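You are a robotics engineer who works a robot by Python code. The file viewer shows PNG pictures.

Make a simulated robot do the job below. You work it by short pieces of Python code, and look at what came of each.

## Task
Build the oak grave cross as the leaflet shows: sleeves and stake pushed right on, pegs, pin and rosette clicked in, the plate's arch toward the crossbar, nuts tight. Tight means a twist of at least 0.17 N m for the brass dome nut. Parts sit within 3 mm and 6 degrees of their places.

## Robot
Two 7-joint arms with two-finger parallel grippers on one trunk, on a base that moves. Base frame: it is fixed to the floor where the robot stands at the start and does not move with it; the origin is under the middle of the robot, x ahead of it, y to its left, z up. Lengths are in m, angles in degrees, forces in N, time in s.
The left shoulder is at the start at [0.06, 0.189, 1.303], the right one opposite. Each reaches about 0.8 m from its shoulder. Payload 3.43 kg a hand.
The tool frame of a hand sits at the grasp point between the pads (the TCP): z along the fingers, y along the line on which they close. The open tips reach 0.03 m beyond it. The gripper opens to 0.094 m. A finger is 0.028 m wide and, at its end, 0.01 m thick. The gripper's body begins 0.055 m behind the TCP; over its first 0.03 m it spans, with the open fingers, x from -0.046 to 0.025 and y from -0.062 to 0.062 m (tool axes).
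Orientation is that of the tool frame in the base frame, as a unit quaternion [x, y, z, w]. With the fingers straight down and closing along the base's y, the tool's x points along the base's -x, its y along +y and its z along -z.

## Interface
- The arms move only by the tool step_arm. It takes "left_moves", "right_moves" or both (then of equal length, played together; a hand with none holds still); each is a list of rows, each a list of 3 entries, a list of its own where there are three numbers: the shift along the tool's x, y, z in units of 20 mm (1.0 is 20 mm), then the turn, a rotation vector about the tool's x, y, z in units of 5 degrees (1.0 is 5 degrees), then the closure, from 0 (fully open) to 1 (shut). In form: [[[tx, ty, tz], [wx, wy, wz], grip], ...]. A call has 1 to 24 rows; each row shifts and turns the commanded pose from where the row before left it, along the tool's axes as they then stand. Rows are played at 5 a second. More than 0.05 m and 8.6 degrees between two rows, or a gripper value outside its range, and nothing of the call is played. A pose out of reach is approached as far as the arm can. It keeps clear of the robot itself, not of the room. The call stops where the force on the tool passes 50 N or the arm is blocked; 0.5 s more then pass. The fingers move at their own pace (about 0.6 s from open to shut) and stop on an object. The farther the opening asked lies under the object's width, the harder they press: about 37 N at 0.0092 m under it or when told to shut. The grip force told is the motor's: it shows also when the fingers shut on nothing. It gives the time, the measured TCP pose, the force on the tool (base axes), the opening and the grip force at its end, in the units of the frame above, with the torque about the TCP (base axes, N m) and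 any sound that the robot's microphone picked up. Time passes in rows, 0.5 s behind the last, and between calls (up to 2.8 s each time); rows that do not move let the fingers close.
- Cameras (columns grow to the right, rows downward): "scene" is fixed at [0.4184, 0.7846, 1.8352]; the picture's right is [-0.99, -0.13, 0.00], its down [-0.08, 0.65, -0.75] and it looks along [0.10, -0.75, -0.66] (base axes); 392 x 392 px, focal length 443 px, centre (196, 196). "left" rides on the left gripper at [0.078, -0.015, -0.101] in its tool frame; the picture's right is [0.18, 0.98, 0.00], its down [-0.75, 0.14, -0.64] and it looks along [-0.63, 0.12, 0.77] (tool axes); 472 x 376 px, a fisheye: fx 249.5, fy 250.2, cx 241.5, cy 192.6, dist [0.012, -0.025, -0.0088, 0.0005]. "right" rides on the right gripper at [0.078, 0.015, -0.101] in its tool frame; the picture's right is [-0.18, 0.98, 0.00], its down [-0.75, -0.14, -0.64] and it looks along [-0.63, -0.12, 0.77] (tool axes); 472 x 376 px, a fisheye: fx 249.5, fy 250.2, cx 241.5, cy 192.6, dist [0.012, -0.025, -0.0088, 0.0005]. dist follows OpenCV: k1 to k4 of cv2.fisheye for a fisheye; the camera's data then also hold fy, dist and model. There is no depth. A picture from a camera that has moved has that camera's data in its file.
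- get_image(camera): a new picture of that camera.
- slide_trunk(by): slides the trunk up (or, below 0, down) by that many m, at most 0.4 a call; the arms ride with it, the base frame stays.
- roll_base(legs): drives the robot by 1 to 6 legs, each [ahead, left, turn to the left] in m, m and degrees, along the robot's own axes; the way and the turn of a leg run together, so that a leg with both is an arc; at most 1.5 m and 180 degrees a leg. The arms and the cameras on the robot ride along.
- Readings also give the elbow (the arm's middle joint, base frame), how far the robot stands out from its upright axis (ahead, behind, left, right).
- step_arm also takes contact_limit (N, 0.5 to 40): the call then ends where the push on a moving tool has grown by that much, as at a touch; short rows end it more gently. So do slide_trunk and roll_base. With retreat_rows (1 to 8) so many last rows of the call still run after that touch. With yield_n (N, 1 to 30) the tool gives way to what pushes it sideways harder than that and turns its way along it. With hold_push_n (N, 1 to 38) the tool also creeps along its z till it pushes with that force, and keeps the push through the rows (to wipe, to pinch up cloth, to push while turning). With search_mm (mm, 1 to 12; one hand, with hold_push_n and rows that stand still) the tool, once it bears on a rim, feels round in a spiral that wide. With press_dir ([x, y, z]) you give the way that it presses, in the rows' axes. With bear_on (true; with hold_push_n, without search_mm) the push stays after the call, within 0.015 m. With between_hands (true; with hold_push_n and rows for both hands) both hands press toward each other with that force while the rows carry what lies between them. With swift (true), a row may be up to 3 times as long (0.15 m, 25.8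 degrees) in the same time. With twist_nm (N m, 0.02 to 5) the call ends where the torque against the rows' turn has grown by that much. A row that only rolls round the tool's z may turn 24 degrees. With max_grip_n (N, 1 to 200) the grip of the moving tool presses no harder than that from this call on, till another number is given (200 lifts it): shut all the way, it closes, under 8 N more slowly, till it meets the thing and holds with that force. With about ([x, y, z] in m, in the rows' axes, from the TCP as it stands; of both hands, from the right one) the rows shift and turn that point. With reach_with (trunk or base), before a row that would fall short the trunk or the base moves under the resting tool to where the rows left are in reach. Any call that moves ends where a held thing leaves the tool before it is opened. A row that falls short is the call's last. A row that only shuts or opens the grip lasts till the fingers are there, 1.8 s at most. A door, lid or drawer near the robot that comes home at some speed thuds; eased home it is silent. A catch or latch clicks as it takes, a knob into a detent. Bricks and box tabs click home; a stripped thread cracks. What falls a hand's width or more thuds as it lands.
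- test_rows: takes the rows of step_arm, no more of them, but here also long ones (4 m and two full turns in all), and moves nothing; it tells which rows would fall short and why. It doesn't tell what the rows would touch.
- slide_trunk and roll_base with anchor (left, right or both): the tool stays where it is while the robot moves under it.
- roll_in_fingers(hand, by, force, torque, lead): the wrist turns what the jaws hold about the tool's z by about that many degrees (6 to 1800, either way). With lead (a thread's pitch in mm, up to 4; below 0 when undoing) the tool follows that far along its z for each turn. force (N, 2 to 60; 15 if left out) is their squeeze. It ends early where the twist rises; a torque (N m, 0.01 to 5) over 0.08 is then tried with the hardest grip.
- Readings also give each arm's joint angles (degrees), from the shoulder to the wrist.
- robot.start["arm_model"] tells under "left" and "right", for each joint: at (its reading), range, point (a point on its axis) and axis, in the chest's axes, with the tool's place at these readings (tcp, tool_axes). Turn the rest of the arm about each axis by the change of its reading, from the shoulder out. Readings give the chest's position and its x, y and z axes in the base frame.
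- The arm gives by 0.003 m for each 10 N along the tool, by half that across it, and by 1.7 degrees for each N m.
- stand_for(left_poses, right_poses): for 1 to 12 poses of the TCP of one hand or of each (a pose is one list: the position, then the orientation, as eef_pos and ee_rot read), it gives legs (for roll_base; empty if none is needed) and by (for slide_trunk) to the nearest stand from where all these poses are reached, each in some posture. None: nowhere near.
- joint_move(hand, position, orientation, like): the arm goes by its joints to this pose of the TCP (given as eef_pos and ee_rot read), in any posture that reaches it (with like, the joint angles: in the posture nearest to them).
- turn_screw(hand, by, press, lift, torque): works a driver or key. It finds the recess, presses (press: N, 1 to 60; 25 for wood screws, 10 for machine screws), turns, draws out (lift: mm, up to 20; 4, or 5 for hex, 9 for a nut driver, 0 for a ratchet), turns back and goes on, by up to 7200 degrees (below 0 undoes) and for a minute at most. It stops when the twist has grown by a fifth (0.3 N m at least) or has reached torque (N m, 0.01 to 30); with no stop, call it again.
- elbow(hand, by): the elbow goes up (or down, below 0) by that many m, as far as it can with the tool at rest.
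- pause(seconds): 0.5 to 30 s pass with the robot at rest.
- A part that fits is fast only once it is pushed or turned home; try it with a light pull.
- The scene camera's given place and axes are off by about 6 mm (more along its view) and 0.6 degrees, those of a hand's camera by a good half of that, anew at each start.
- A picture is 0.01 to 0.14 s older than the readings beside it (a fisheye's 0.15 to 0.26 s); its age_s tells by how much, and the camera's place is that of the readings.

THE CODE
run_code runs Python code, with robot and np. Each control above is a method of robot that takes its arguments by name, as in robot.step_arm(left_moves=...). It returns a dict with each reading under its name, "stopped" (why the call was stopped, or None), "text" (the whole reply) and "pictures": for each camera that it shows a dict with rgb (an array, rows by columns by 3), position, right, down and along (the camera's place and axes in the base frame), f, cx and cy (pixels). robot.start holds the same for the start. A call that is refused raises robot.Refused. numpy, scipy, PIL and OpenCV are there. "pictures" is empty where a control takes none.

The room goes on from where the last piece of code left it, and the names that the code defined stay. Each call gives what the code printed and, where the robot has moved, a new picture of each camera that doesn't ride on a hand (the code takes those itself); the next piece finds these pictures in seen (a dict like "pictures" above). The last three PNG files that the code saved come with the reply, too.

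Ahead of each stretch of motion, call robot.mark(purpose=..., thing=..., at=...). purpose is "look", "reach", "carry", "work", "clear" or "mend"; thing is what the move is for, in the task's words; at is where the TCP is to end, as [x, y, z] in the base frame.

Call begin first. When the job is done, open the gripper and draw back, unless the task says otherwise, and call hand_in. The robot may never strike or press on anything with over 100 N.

Request:
begin()

```text
The code runs in /workdir/runs/start0.
time: 0.0
left_eef_pos: [0.4139, 0.0106, 1.0794]
left_ee_rot: [0.0, 1.0, 0.0, 0.001]
left_wrist_force: [-0.1, -0.2, 1.0]
left_ft_torque: [0.0, 0.01, 0.0]
left_grip_width: 0.0939
left_grip_force: 0.1
left_joint angles: [-26.5, 33.6, 17.9, 99.7, 0.1, 28.7, 26.5]
left_elbow: [0.2696, 0.0839, 1.5055]
right_eef_pos: [0.1366, -0.5403, 1.0707]
right_ee_rot: [0.001, 1.0, 0.001, 0.0]
right_wrist_force: [-0.1, -0.1, 1.0]
right_ft_torque: [0.01, 0.02, 0.02]
right_grip_width: 0.0938
right_grip_force: 0.1
right_joint angles: [77.9, 26.2, 26.9, 103.7, 0.0, 23.2, -77.9]
right_elbow: [0.1071, -0.3996, 1.5129]
trunk travel left (down, up): [-0.875, 0.115]
robot x, y, heading: [-0.0009, 0.0042, -0.1]
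stands out: [0.467, 0.23, 0.275, 0.601]
chest position: [0.0008, -0.0022, 1.3022]
chest axes: [[1.0, 0.0, -0.0009], [0.0, 1.0, 0.0017], [0.0009, -0.0017, 1.0]]
at 0 s; pictures: scene
```

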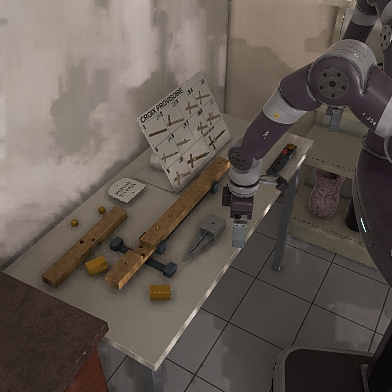

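```python
from PIL import Image
import cv2, json
print(robot.start.keys())
print(robot.start['text'])
print(robot.start['arm_model'])
def save(p,name,scale=2,crop=None):
    im=Image.fromarray(p['rgb'] if isinstance(p,dict) else p)
    if crop: im=im.crop(crop)
    im=im.resize((int(im.width*scale),int(im.height*scale)),Image.LANCZOS)
    im.save(name)
P={}
for c in ['scene','left','right']:
    r=robot.get_image(camera=c)
    P[c]=r['pictures'][c]
    print({k:v for k,v in P[c].items() if k!='rgb'})
save(P['scene'],'s.png',3)
save(P['left'],'l.png',2.5)
save(P['right'],'r.png',2.5)
```

```text
dict_keys(['stopped', 'text', 'time', 'left_eef_pos', 'left_ee_rot', 'left_wrist_force', 'left_ft_torque', 'left_grip_width', 'left_grip_force', 'left_joint angles', 'left_elbow', 'right_eef_pos', 'right_ee_rot', 'right_wrist_force', 'right_ft_torque', 'right_grip_width', 'right_grip_force', 'right_joint angles', 'right_elbow', 'trunk travel left (down, up)', 'robot x, y, heading', 'stands out', 'chest position', 'chest axes', 'pictures', 'arm_model'])
time: 0.0
left_eef_pos: [0.4139, 0.0106, 1.0794]
left_ee_rot: [0.0, 1.0, 0.0, 0.001]
left_wrist_force: [-0.1, -0.2, 1.0]
left_ft_torque: [0.0, 0.01, 0.0]
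left_grip_width: 0.0939
left_grip_force: 0.1
left_joint angles: [-26.5, 33.6, 17.9, 99.7, 0.1, 28.7, 26.5]
left_elbow: [0.2696, 0.0839, 1.5055]
right_eef_pos: [0.1366, -0.5403, 1.0707]
right_ee_rot: [0.001, 1.0, 0.001, 0.0]
right_wrist_force: [-0.1, -0.1, 1.0]
right_ft_torque: [0.01, 0.02, 0.02]
right_grip_width: 0.0938
right_grip_force: 0.1
right_joint angles: [77.9, 26.2, 26.9, 103.7, 0.0, 23.2, -77.9]
right_elbow: [0.1071, -0.3996, 1.5129]
trunk travel left (down, up): [-0.875, 0.115]
robot x, y, heading: [-0.0009, 0.0042, -0.1]
stands out: [0.467, 0.23, 0.275, 0.601]
chest position: [0.0008, -0.0022, 1.3022]
chest axes: [[1.0, 0.0, -0.0009], [0.0, 1.0, 0.0017], [0.0009, -0.0017, 1.0]]
{'left': {'at': [-26.54, 33.63, 17.95, 99.71, 0.07, 28.7, 26.48], 'range': [[-129.0, 129.0], [-18.0, 155.0], [-26.0, 95.0], [2.0, 147.0], [-164.0, 164.0], [-115.0, 55.0], [-172.0, 172.0]], 'point': [[0.059, 0.1908, -0.0999], [0.0589, 0.191, 0.0001], [0.1374, 0.1519, 0.1325], [0.2679, 0.0869, 0.2042], [0.3324, 0.0546, 0.1451], [0.4116, 0.0148, -0.0161], [0.4117, 0.0147, -0.0861]], 'axis': [[-0.0009, 0.0017, 1.0], [0.4468, 0.8946, -0.0011], [0.4468, 0.8946, -0.0011], [0.4468, 0.8946, -0.0011], [-0.4307, 0.2162, 0.8762], [0.4459, 0.8951, -0.0017], [-0.001, 0.0023, 1.0]], 'slides': [False, False, False, False, False, False, False], 'tcp': [0.4118, 0.0144, -0.2211], 'tool_axes': [[-1.0, 0.0, -0.001], [0.0, 1.0, -0.0023], [0.001, -0.0023, -1.0]]}, 'right': {'at': [77.88, 26.21, 26.89, 103.66, -0.02, 23.21, -77.87], 'range': [[-129.0, 129.0], [-18.0, 155.0], [-26.0, 95.0], [2.0, 147.0], [-164.0, 164.0], [-115.0, 55.0], [-172.0, 172.0]], 'point': [[0.059, -0.1868, -0.0992], [0.0589, -0.1867, 0.0008], [0.0735, -0.255, 0.1433], [0.1044, -0.3993, 0.2112], [0.1183, -0.464, 0.1455], [0.1337, -0.5353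, -0.0234], [0.1338, -0.5354, -0.0934]], 'axis': [[0.0009, -0.0017, -1.0], [0.9777, 0.2099, 0.0005], [0.9777, 0.2099, 0.0005], [0.9777, 0.2099, 0.0005], [0.0837, -0.3875, -0.9181], [0.9777, 0.2102, 0.0004], [0.0009, -0.0023, -1.0]], 'slides': [False, False, False, False, False, False, False], 'tcp': [0.1339, -0.5358, -0.2284], 'tool_axes': [[-1.0, -0.0001, -0.0009], [-0.0001, 1.0, -0.0023], [0.0009, -0.0023, -1.0]]}}
{'position': array([0.4184, 0.7846, 1.8352]), 'right': array([-0.992 , -0.1266,  0.    ]), 'down': array([-0.0835,  0.6542, -0.7517]), 'along': array([ 0.0952, -0.7456, -0.6595]), 'f': 443.0, 'cx': 196.0, 'cy': 196.0, 'age_s': 0.036}
{'position': array([ 0.3349, -0.0024,  1.1805]), 'right': array([-1.834e-01,  9.830e-01,  7.000e-04]), 'down': array([0.7536, 0.1401, 0.6422]), 'along': array([ 0.6312,  0.1183, -0.7666]), 'f': 249.5, 'cx': 241.5, 'cy': 192.6, 'fy': 250.2, 'dist': array([ 0.012 , -0.025 , -0.0088,  0.0005]), 'model': 'fisheye', 'age_s': 0.232}
{'position': array([ 0.0565, -0.5255,  1.1744]), 'right': array([1.842e-01, 9.829e-01, 2.000e-04]), 'down': array([ 0.7555, -0.1417,  0.6397]), 'along': array([ 0.6288, -0.1177, -0.7687]), 'f': 249.5, 'cx': 241.5, 'cy': 192.6, 'fy': 250.2, 'dist': array([ 0.012 , -0.025 , -0.0088,  0.0005]), 'model': 'fisheye', 'age_s': 0.234}
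at 0 s; pictures: s.png, l.png, r.png
```

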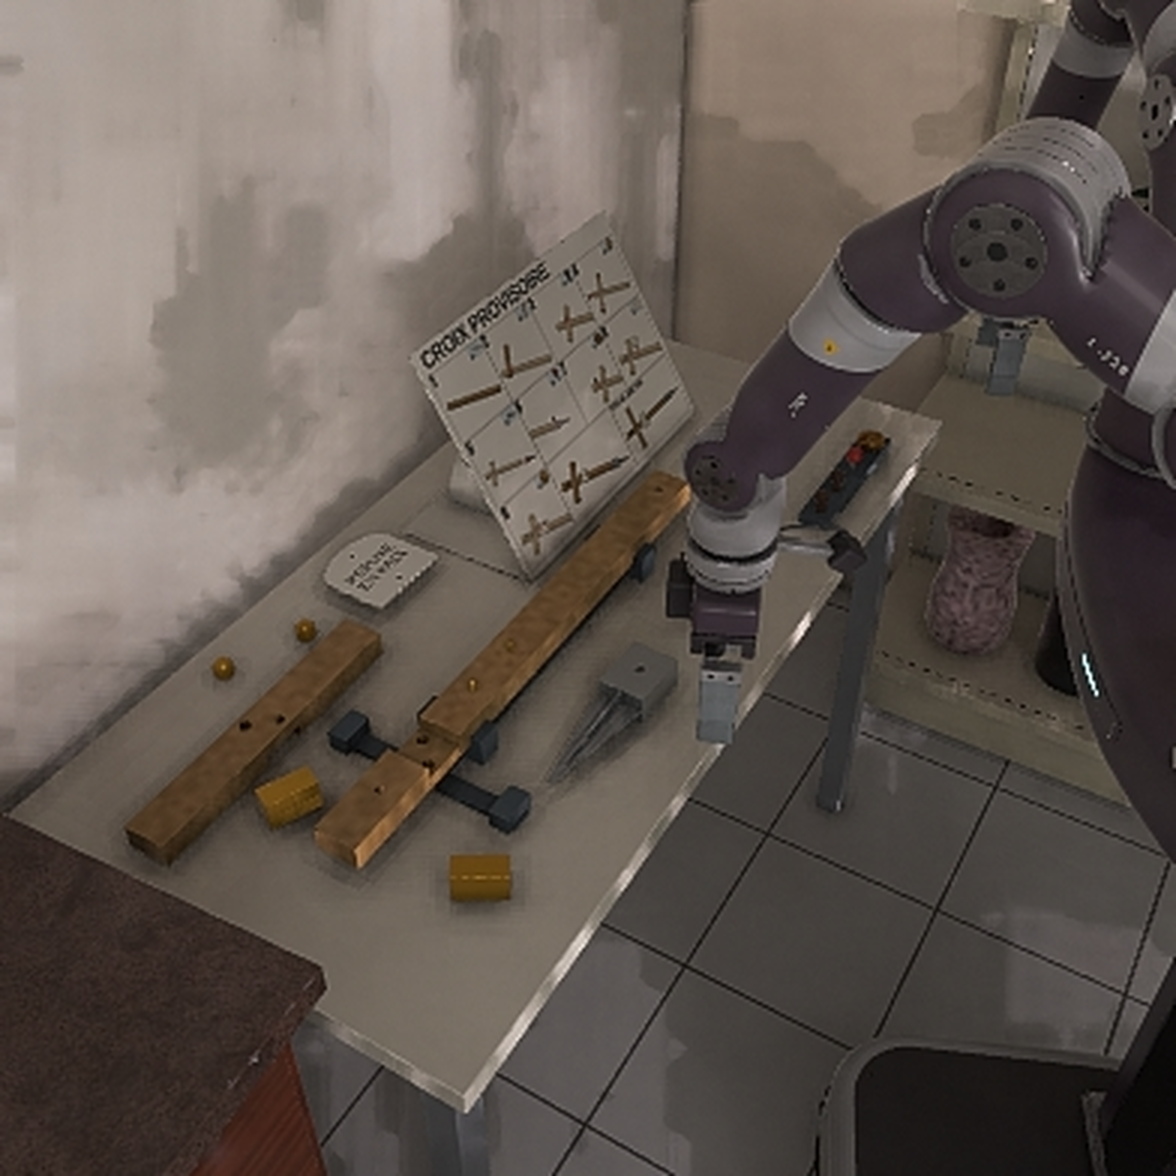

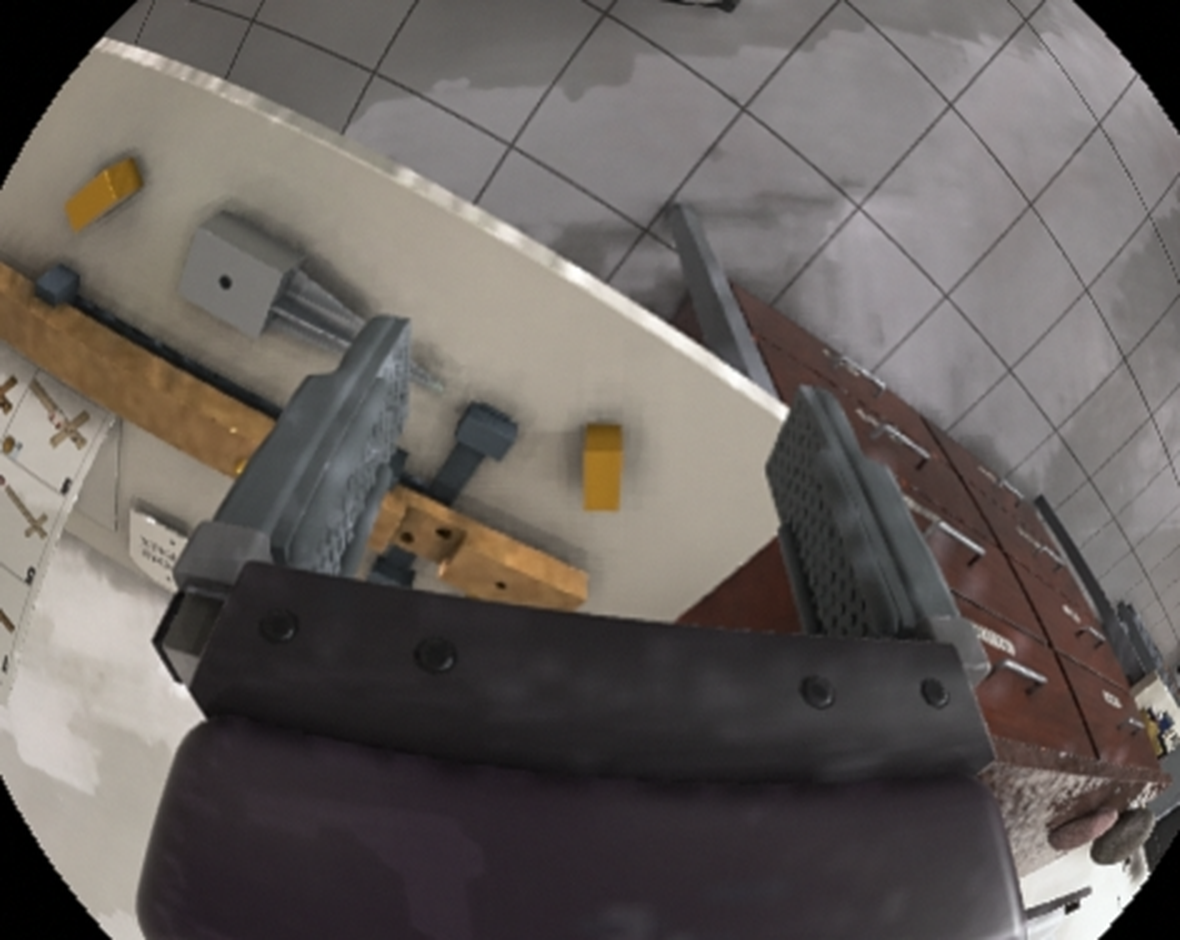

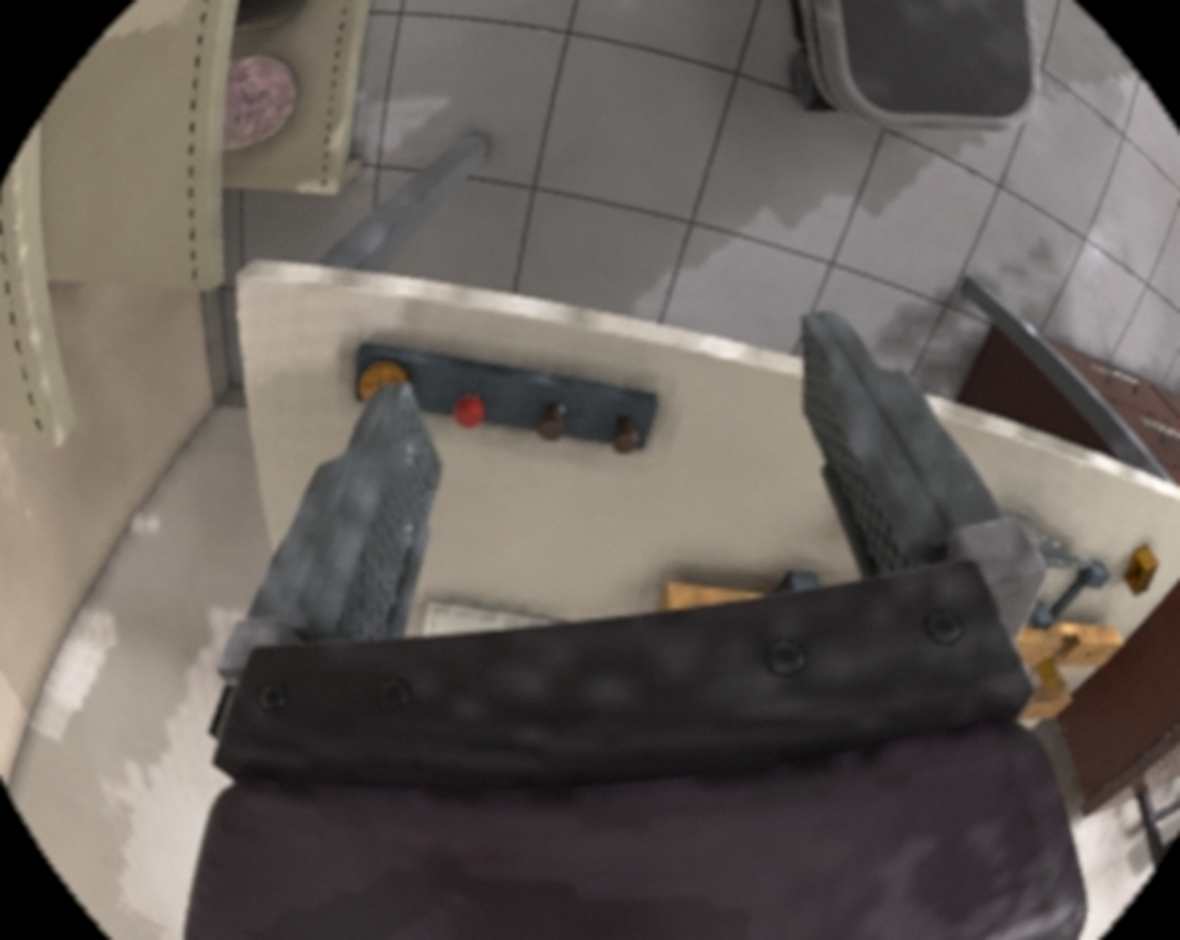

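```python
from scipy.spatial.transform import Rotation as Rot
def ray(p,u,v):
    if p.get('model')=='fisheye':
        x=(u-p['cx'])/p['f']; y=(v-p['cy'])/p['fy']
        td=np.hypot(x,y); k=p['dist']; t=td
        for _ in range(30):
            t=td/(1+k[0]*t**2+k[1]*t**4+k[2]*t**6+k[3]*t**8)
        s=np.sin(t)/max(td,1e-9)
        d=np.array([x*s,y*s,np.cos(t)])
    else:
        d=np.array([(u-p['cx'])/p['f'],(v-p['cy'])/p['f'],1.0]); d/=np.linalg.norm(d)
    w=d[0]*np.array(p['right'])+d[1]*np.array(p['down'])+d[2]*np.array(p['along'])
    return w/np.linalg.norm(w)
def proj(p,X):
    X=np.asarray(X,float)
    D=X-np.array(p['position'])
    x=D@np.array(p['right']); y=D@np.array(p['down']); z=D@np.array(p['along'])
    if p.get('model')=='fisheye':
        r=np.hypot(x,y); t=np.arctan2(r,z); k=p['dist']
        td=t*(1+k[0]*t**2+k[1]*t**4+k[2]*t**6+k[3]*t**8)
        r=np.maximum(r,1e-9)
        return np.stack([p['cx']+p['f']*td*x/r,p['cy']+p['fy']*td*y/r],-1)
    return np.stack([p['cx']+p['f']*x/z,p['cy']+p['f']*y/z],-1)
def onz(p,u,v,z):
    d=ray(p,u,v); o=np.array(p['position']); return o+d*(z-o[2])/d[2]
def tri(obs):
    A=np.zeros((3,3)); b=np.zeros(3)
    for p,u,v in obs:
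        d=ray(p,u,v); M=np.eye(3)-np.outer(d,d); A+=M; b+=M@np.array(p['position'])
    X=np.linalg.solve(A,b)
    res=[np.round(proj(p,X)-[u,v],1).tolist() for p,u,v in obs]
    return X,res
def sc(u,v,s): return ((u+0.5)/s-0.5,(v+0.5)/s-0.5)
np.set_printoptions(precision=4,suppress=True)
S,L,R=P['scene'],P['left'],P['right']
print('stake hole',tri([(S,*sc(640,668,3)),(L,*sc(226,283,2.5))]))
print('rosette hole',tri([(S,*sc(378,790,3)),(L,*sc(501,585,2.5))]))
print('sleeve',tri([(S,*sc(480,868,3)),(L,*sc(602,480,2.5)),(R,*sc(1140,570,2.5))]))
print('table corner',tri([(S,*sc(940,423,3)),(R,*sc(245,266,2.5))]))
print('red',tri([(S,*sc(855,455,3)),(R,*sc(468,412,2.5))]))
print('ros',tri([(S,*sc(872,439,3)),(R,*sc(383,383,2.5))]))
save(S,'s.png',9,(130,65,240,200))
save(S,'s2.png',6,(30,150,240,320))
```

```text
stake hole (array([ 0.4921, -0.2156,  0.8462]), [[-0.1, -0.2], [0.3, -0.3]])
rosette hole (array([ 0.7247, -0.0135,  0.8527]), [[-0.3, -0.5], [0.6, -0.6]])
sleeve (array([0.6172, 0.047 , 0.8217]), [[-0.9, 1.1], [-0.9, -4.9], [0.5, 2.7]])
table corner (array([ 0.1295, -0.796 ,  0.795 ]), [[0.4, 0.3], [-0.3, 1.1]])
red (array([ 0.2568, -0.6537,  0.8341]), [[-0.3, -0.4], [0.5, -1.3]])
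ros (array([ 0.2308, -0.711 ,  0.8207]), [[-0.2, -0.2], [0.2, -0.6]])
at 0 s; pictures: s.png, s2.png
```

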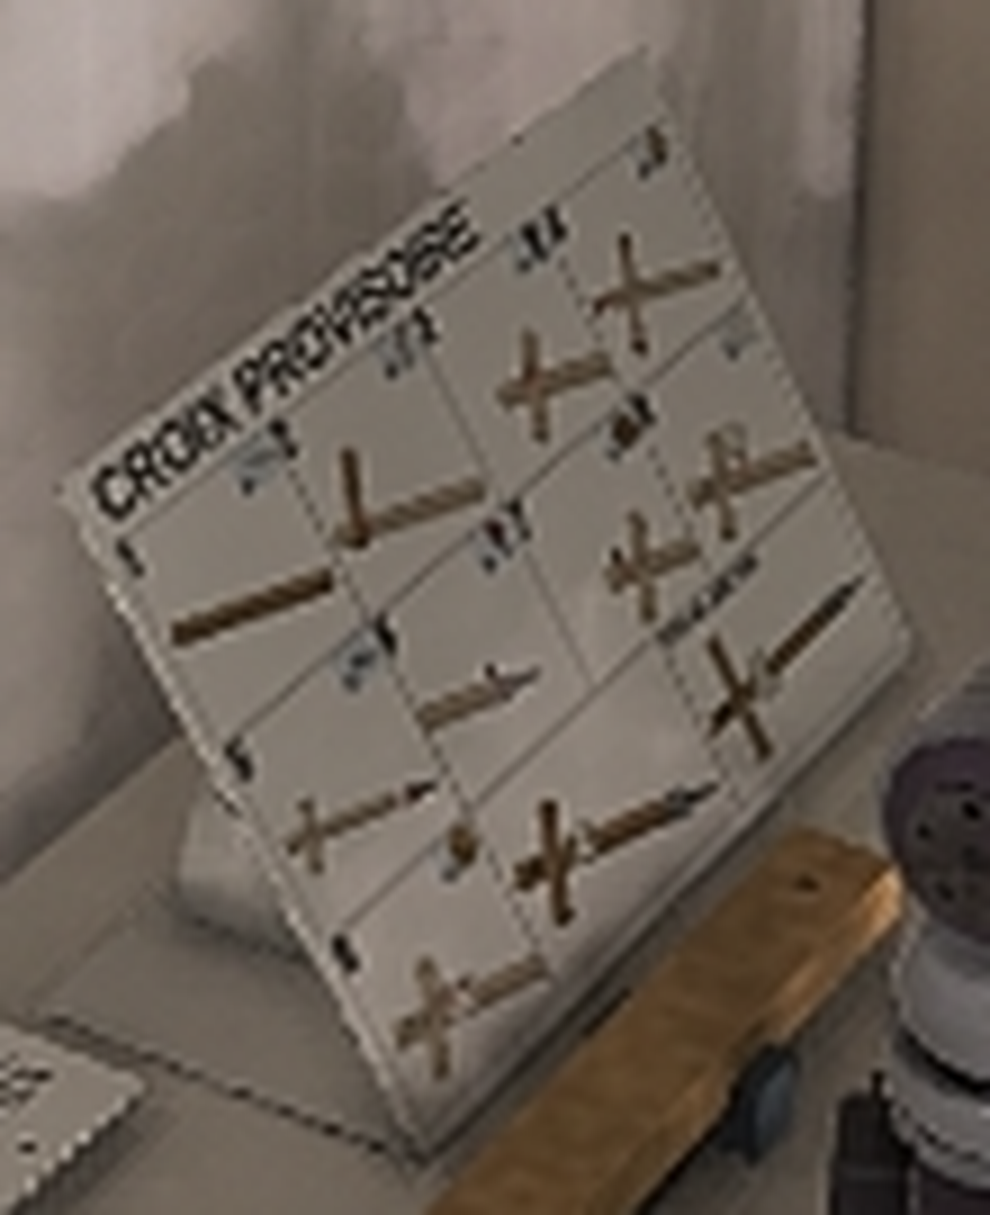

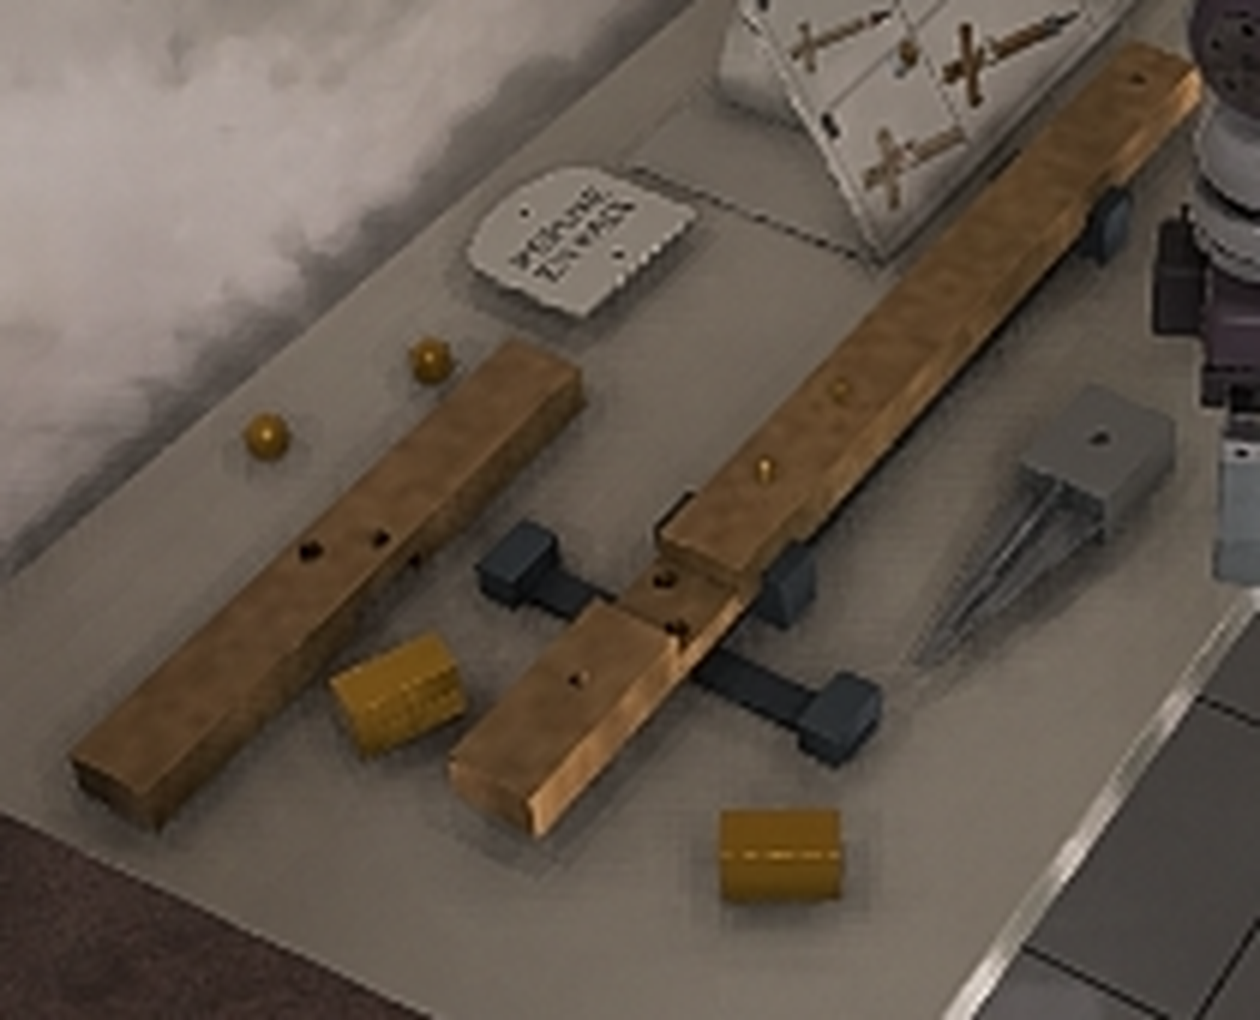

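```python
def ortho(p,x0,x1,y0,y1,z,res=0.001,frame=None,grid=0.05):
    # image: up = +x, left = +y (of frame)
    xs=np.arange(x1,x0,-res); ys=np.arange(y1,y0,-res)
    Xg,Yg=np.meshgrid(xs,ys,indexing='ij')
    pts=np.stack([Xg,Yg,np.full_like(Xg,z)],-1)
    if frame is not None:
        pts=pts@frame[:3,:3].T+frame[:3,3]
    uv=proj(p,pts).astype(np.float32)
    im=cv2.remap(p['rgb'],uv[...,0],uv[...,1],cv2.INTER_CUBIC)
    im=np.ascontiguousarray(im)
    if grid:
        ov=im.copy()
        for x in np.arange(np.ceil(x0/grid)*grid,x1,grid):
            r=int(round((x1-x)/res)); cv2.line(ov,(0,r),(im.shape[1],r),(0,255,255),1); cv2.putText(im,'%.3f'%x,(2,r-2),0,0.4,(0,255,0),1); cv2.putText(ov,'%.3f'%x,(2,r-2),0,0.4,(0,255,0),1)
        for y in np.arange(np.ceil(y0/grid)*grid,y1,grid):
            c=int(round((y1-y)/res)); cv2.line(ov,(c,0),(c,im.shape[0]),(0,255,255),1); cv2.putText(im,'%.3f'%y,(c+2,12),0,0.4,(0,255,0),1); cv2.putText(ov,'%.3f'%y,(c+2,12),0,0.4,(0,255,0),1)
        im=cv2.addWeighted(im,0.75,ov,0.25,0)
    return im
Image.fromarray(ortho(S,0.0,1.15,-1.0,0.4,0.80,grid=0.1)).save('o.png')
Image.fromarray(ortho(L,0.0,1.15,-1.0,0.4,0.80,grid=0.1)).save('o2.png')
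Image.fromarray(ortho(R,-0.2,1.15,-1.2,0.2,0.80,grid=0.1)).save('o3.png')
for n,(u,v) in dict(c1=(468,1100),c2=(940,423),c3=(10,810),e=(700,750)).items(): print(n,onz(S,*sc(u,v,3),0.797))
```

```text
c1 [0.5863 0.2564 0.797 ]
c2 [ 0.1314 -0.7953  0.797 ]
c3 [1.098  0.0148 0.797 ]
e [ 0.4215 -0.1517  0.797 ]
at 0 s; pictures: o.png, o2.png, o3.png
```

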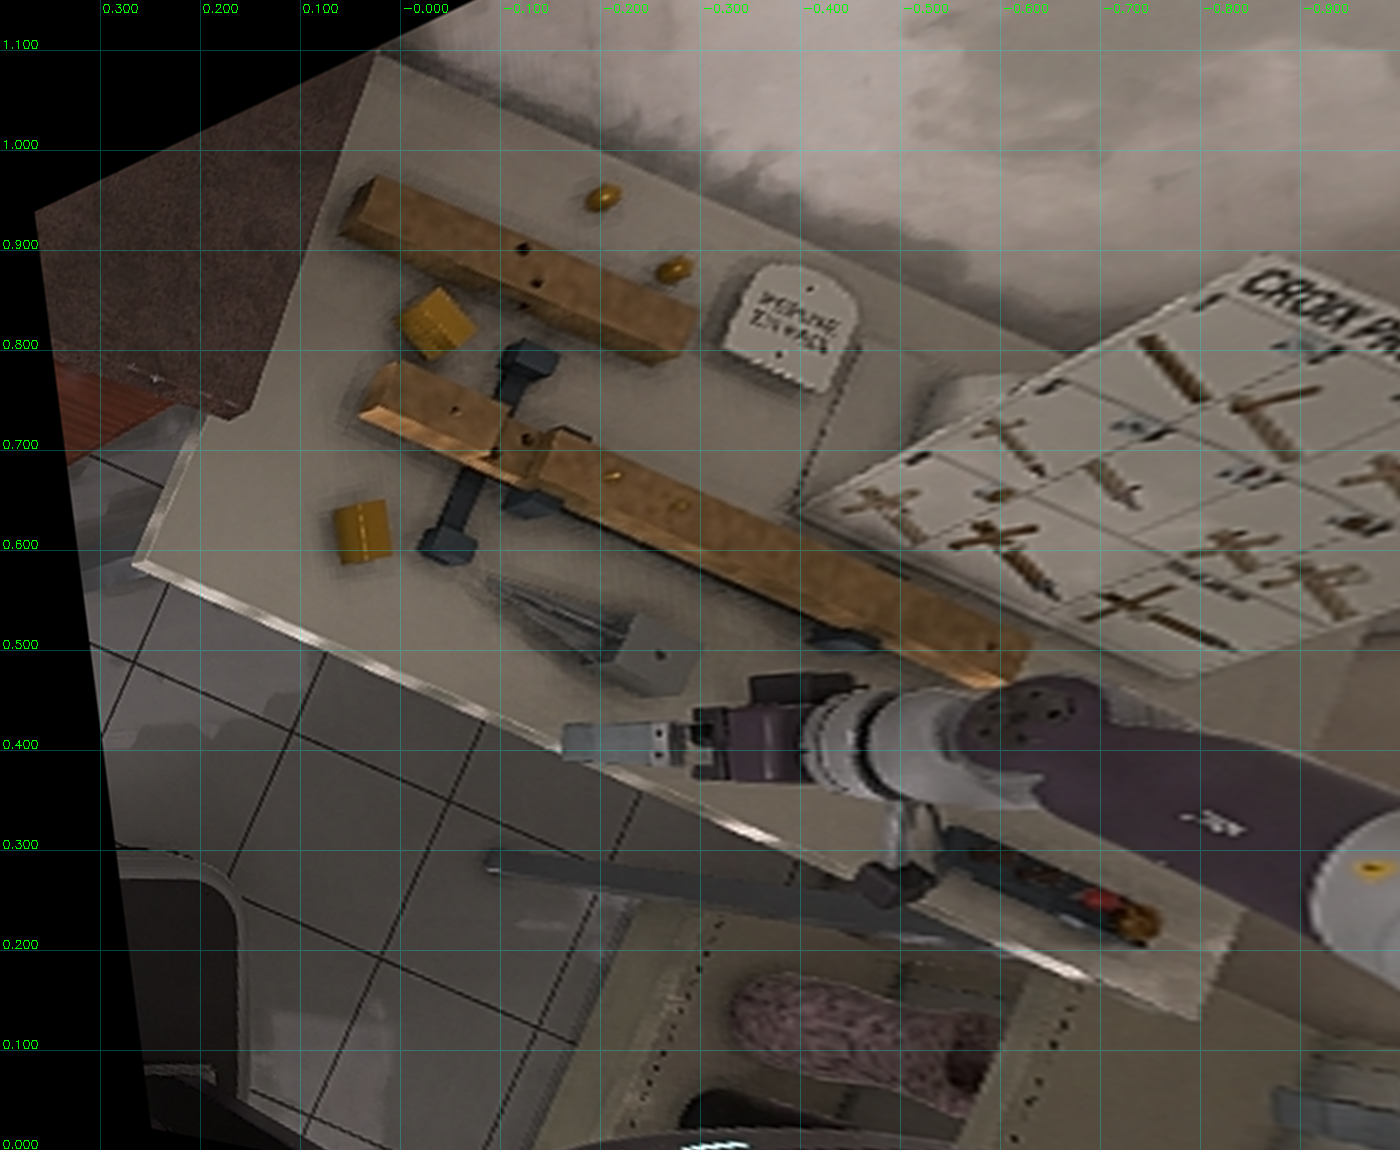

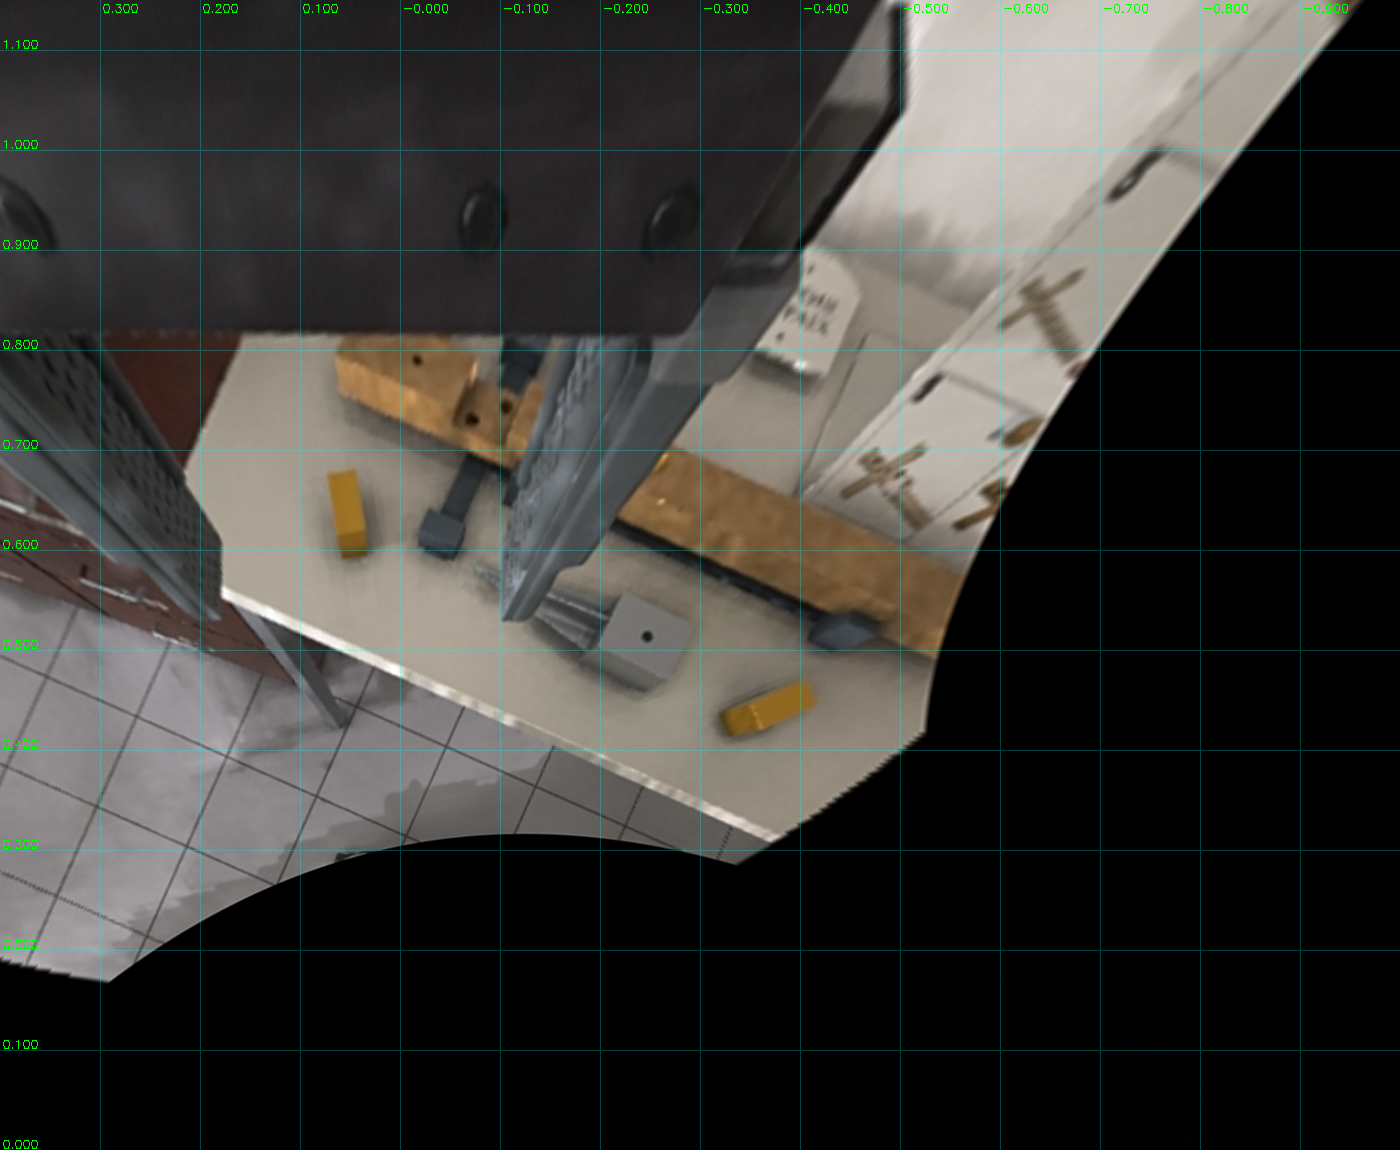

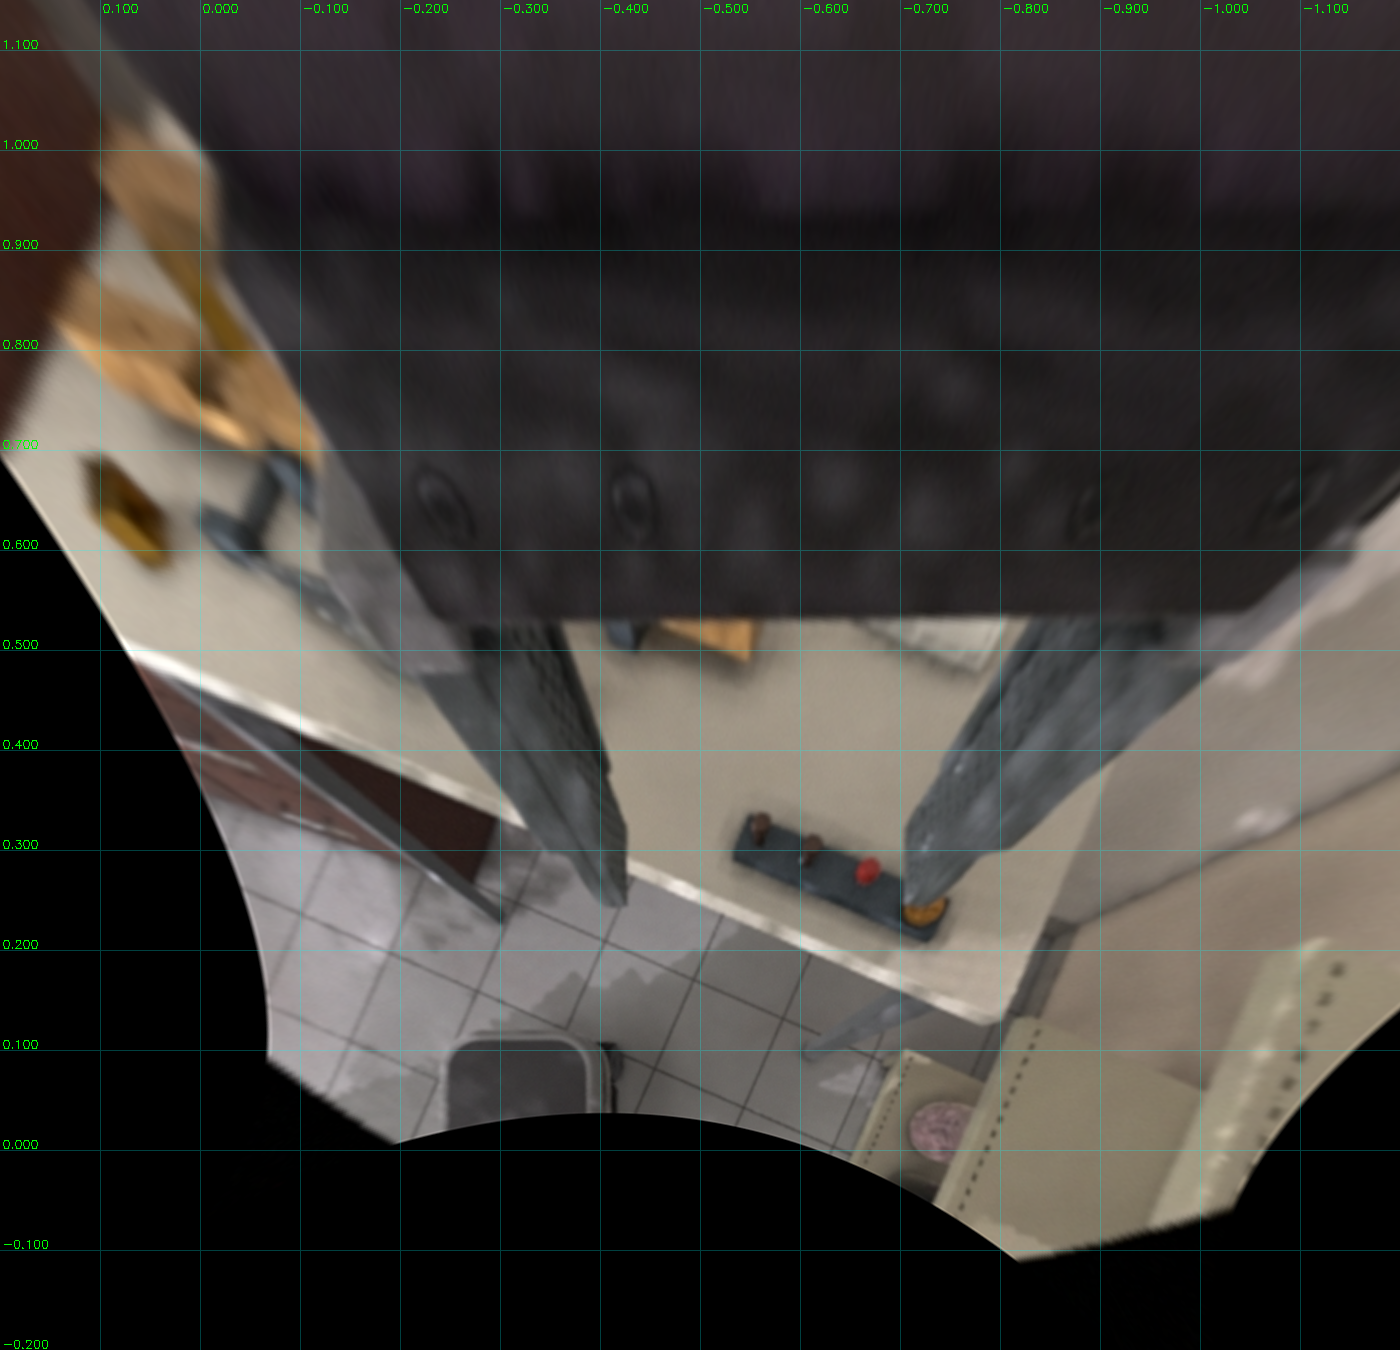

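```python
TH=np.radians(-23.4)
RT=Rot.from_euler('z',TH).as_matrix()
FT=np.eye(4); FT[:3,:3]=RT
def B(p): return RT@np.asarray(p,float)      # table -> base
def T(p): return RT.T@np.asarray(p,float)    # base -> table
def ony(p,u,v,y):
    d=ray(p,u,v); o=np.array(p['position']); return o+d*(y-o[1])/d[1]
for uv in [(1075,470),(1058,580),(1070,680),(1100,780),(1150,860),(1170,965),(1110,1075)]:
    print(uv,ony(S,*sc(*uv,3),0.0),ony(S,*sc(*uv,3),-0.08))
print('base corner',onz(S,*sc(860,1055,3),0.25),onz(S,*sc(860,1055,3),0.3),onz(R,*sc(865,110,2.5),0.25),onz(R,*sc(865,110,2.5),0.3),onz(R,*sc(1020,115,2.5),0.3))
# leaflet
bl=onz(S,*sc(530,580,3),0.80); br=onz(S,*sc(694,412,3),0.80)
print(T(bl),T(br))
def onv(p,u,v,vv):
    d=T(ray(p,u,v)); o=T(p['position']); return o+d*(vv-o[1])/d[1]
def onu(p,u,v,uu):
    d=T(ray(p,u,v)); o=T(p['position']); return o+d*(uu-o[0])/d[0]
print(onv(S,*sc(408,355,3),T(bl)[1]),onv(S,*sc(606,211,3),T(br)[1]))
print('cab',[onv(S,*sc(322,968,3),vv) for vv in (0.48,0.5,0.52,0.55)])
print('cab',tri([(S,*sc(325,975,3)),(L,*sc(985,768,2.5))]))
for n,(u,v,z) in dict(nut1=(223,668,.81),nut2=(305,629,.81),plate=(382,570,.81),cbL=(142,840,.825),cbR=(366,630,.825),sl=(290,790,.83),foot=(678,478,.852),head=(338,838,.852)).items(): print(n,T(onz(S,*sc(u,v,3),z)))
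```

```text
(1075, 470) [0.1785 0.     1.2889] [ 0.154  -0.08    1.2332]
(1058, 580) [0.1673 0.     1.1891] [ 0.1417 -0.08    1.1232]
(1070, 680) [0.1351 0.     1.0881] [ 0.1063 -0.08    1.0119]
(1100, 780) [0.0843 0.     0.9752] [ 0.0502 -0.08    0.8875]
(1150, 860) [0.017  0.     0.8772] [-0.024  -0.08    0.7795]
(1170, 965) [-0.0429  0.      0.7241] [-0.0899 -0.08    0.6108]
(1110, 1075) [-0.0391  0.      0.5166] [-0.0858 -0.08    0.3822]
base corner [ 0.1842 -0.1462  0.25  ] [ 0.1916 -0.1169  0.3   ] [ 0.1848 -0.1593  0.25  ] [ 0.1778 -0.1791  0.3   ] [0.1746 0.097  0.3   ]
[ 0.743  -0.1067  0.8   ] [ 0.7392 -0.5245  0.8   ]
[ 0.8937 -0.1067  1.0619] [ 0.8835 -0.5245  1.0631]
cab [array([0.5617, 0.48  , 0.9064]), array([0.5376, 0.5   , 0.9521]), array([0.5135, 0.52  , 0.9979]), array([0.4774, 0.55  , 1.0665])]
cab (array([0.6518, 0.316 , 1.0502]), [[2.2, 2.8], [-2.6, 3.4]])
nut1 [0.9464 0.1987 0.81  ]
nut2 [0.9098 0.1041 0.81  ]
plate [ 0.8977 -0.0226  0.81  ]
cbL [0.8403 0.4227 0.825 ]
cbR [0.838  0.0822 0.825 ]
sl [0.7564 0.3065 0.83  ]
foot [ 0.6556 -0.3133  0.852 ]
head [0.6656 0.341  0.852 ]
at 0 s; pictures: none, as the robot has not moved
```

```python
from scipy.optimize import least_squares
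AM=robot.start['arm_model']
def fk(h,q,allp=False):
    m=AM[h]; Rm=np.eye(3); t=np.zeros(3); pts=[]
    for i in range(7):
        a=np.array(m['axis'][i]); a/=np.linalg.norm(a); p=np.array(m['point'][i])
        pts.append(Rm@p+t)
        Ri=Rot.from_rotvec(a*np.radians(q[i]-m['at'][i])).as_matrix()
        t=Rm@(p-Ri@p)+t; Rm=Rm@Ri
    A=Rot.from_matrix(np.array(m['tool_axes']).T).as_matrix()
    out=(Rm@np.array(m['tcp'])+t, Rm@A)
    return out+(np.array(pts),) if allp else out
def ik(h,pos,Rd,q0=None):
    m=AM[h]; lo,hi=np.array(m['range']).T
    q0=np.clip(np.array(q0 if q0 is not None else m['at'],float),lo+1,hi-1)
    def f(q):
        p,Rm=fk(h,q); return np.r_[(p-pos)*1000,Rot.from_matrix(Rm@Rd.T).as_rotvec()*200,(q-q0)*0.005]
    s=least_squares(f,q0,bounds=(lo,hi),max_nfev=60)
    return s.x,np.linalg.norm(s.fun[:3]),np.degrees(np.linalg.norm(s.fun[3:6])/200)
RD=np.array([[-1,0,0],[0,1,0],[0,0,-1.]])
def down(yaw=0,pitch=0,roll=0):
    # table-frame tool orientation; yaw about up; pitch>0 swings the fingers toward the tool's -x (away from its camera)
    return Rot.from_euler('z',yaw,degrees=True).as_matrix()@RD@Rot.from_euler('y',-pitch,degrees=True).as_matrix()@Rot.from_euler('x',roll,degrees=True).as_matrix()
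print(down(0,30)[:,2])
for drop in (0,0.1,0.15,0.2,0.25):
    row=[]
    for d in (0.12,0.16,0.2,0.25,0.3,0.5,0.52,0.54,0.56,0.58):
        q,e,a=ik('left',np.array([0.059+d,0.191,0.83-1.302+drop]),down(0),[0,33,18,99,0,28,0]); row.append('%.0f/%.0f'%(e,a))
    print(drop,row)
```

```text
[ 0.5    0.    -0.866]
0 ['0/0', '0/0', '0/0', '0/0', '0/0', '0/0', '0/0', '5/1', '15/4', '25/6']
0.1 ['0/0', '0/0', '0/0', '0/0', '0/0', '0/0', '0/0', '0/0', '0/0', '7/3']
0.15 ['0/0', '0/0', '0/0', '0/0', '0/0', '0/0', '0/0', '0/0', '0/0', '5/2']
0.2 ['0/0', '0/0', '0/0', '0/0', '0/0', '0/0', '0/0', '0/0', '1/0', '5/3']
0.25 ['0/0', '0/0', '0/0', '0/0', '0/0', '0/0', '0/0', '0/0', '3/2', '8/4']
at 0 s; pictures: none, as the robot has not moved
```

```python
ST={}
def upd(r):
    for k,v in r.items():
        if k not in('pictures',): ST[k]=v
    return r
upd(robot.start)
def base_leg(u,v,head=-23.4):
    x,y,h=ST['robot x, y, heading']
    tgt=B([u,v,0])[:2]; d=Rot.from_euler('z',-h,degrees=True).as_matrix()[:2,:2]@(tgt-[x,y])
    th=np.radians(head-h)
    V=np.eye(2) if abs(th)<1e-4 else np.array([[np.sin(th),-(1-np.cos(th))],[1-np.cos(th),np.sin(th)]])/th
    a=np.linalg.solve(V,d); return [float(a[0]),float(a[1]),float(head-h)]
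leg=base_leg(0.25,0.06); print(leg)
robot.mark(purpose='reach',thing='oak grave cross parts on the table',at=B([0.664,0.07,1.079]).tolist())
r=upd(robot.roll_base(legs=[leg])); print(r['text'])
def pic(c):
    r=robot.get_image(camera=c); return r['pictures'][c]
L1=pic('left'); R1=pic('right'); S1=pic('scene')
save(L1,'l.png',2.5); save(R1,'r.png',2.5); save(S1,'s.png',3)
```

```text
[0.26049349073285155, 0.0043822130886898465, -23.299999999999997]
time: 2.4
left_eef_pos: [0.6403, -0.2045, 1.0805]
left_ee_rot: [0.203, 0.979, 0.001, -0.002]
left_wrist_force: [0.2, -0.1, -0.1]
left_ft_torque: [0.02, 0.0, -0.02]
left_grip_width: 0.0939
left_grip_force: 0.0
left_joint angles: [-26.6, 33.7, 17.9, 99.6, 0.0, 28.9, 26.6]
left_elbow: [0.535, -0.0799, 1.5053]
right_eef_pos: [0.1675, -0.5981, 1.071]
right_ee_rot: [0.203, 0.979, 0.001, -0.001]
right_wrist_force: [-0.6, 0.2, 0.1]
right_ft_torque: [0.0, -0.02, 0.01]
right_grip_width: 0.0938
right_grip_force: 0.0
right_joint angles: [77.9, 26.3, 26.8, 103.5, -0.1, 23.3, -77.8]
right_elbow: [0.1926, -0.4591, 1.5141]
trunk travel left (down, up): [-0.875, 0.115]
robot x, y, heading: [0.2543, -0.0485, -23.2]
stands out: [0.469, 0.26, 0.275, 0.602]
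chest position: [0.2568, -0.0513, 1.3014]
chest axes: [[0.9176, -0.3974, -0.0018], [0.3974, 0.9176, 0.0018], [0.001, -0.0023, 1.0]]
at 2 s; pictures: scene, l.png, r.png, s.png
```

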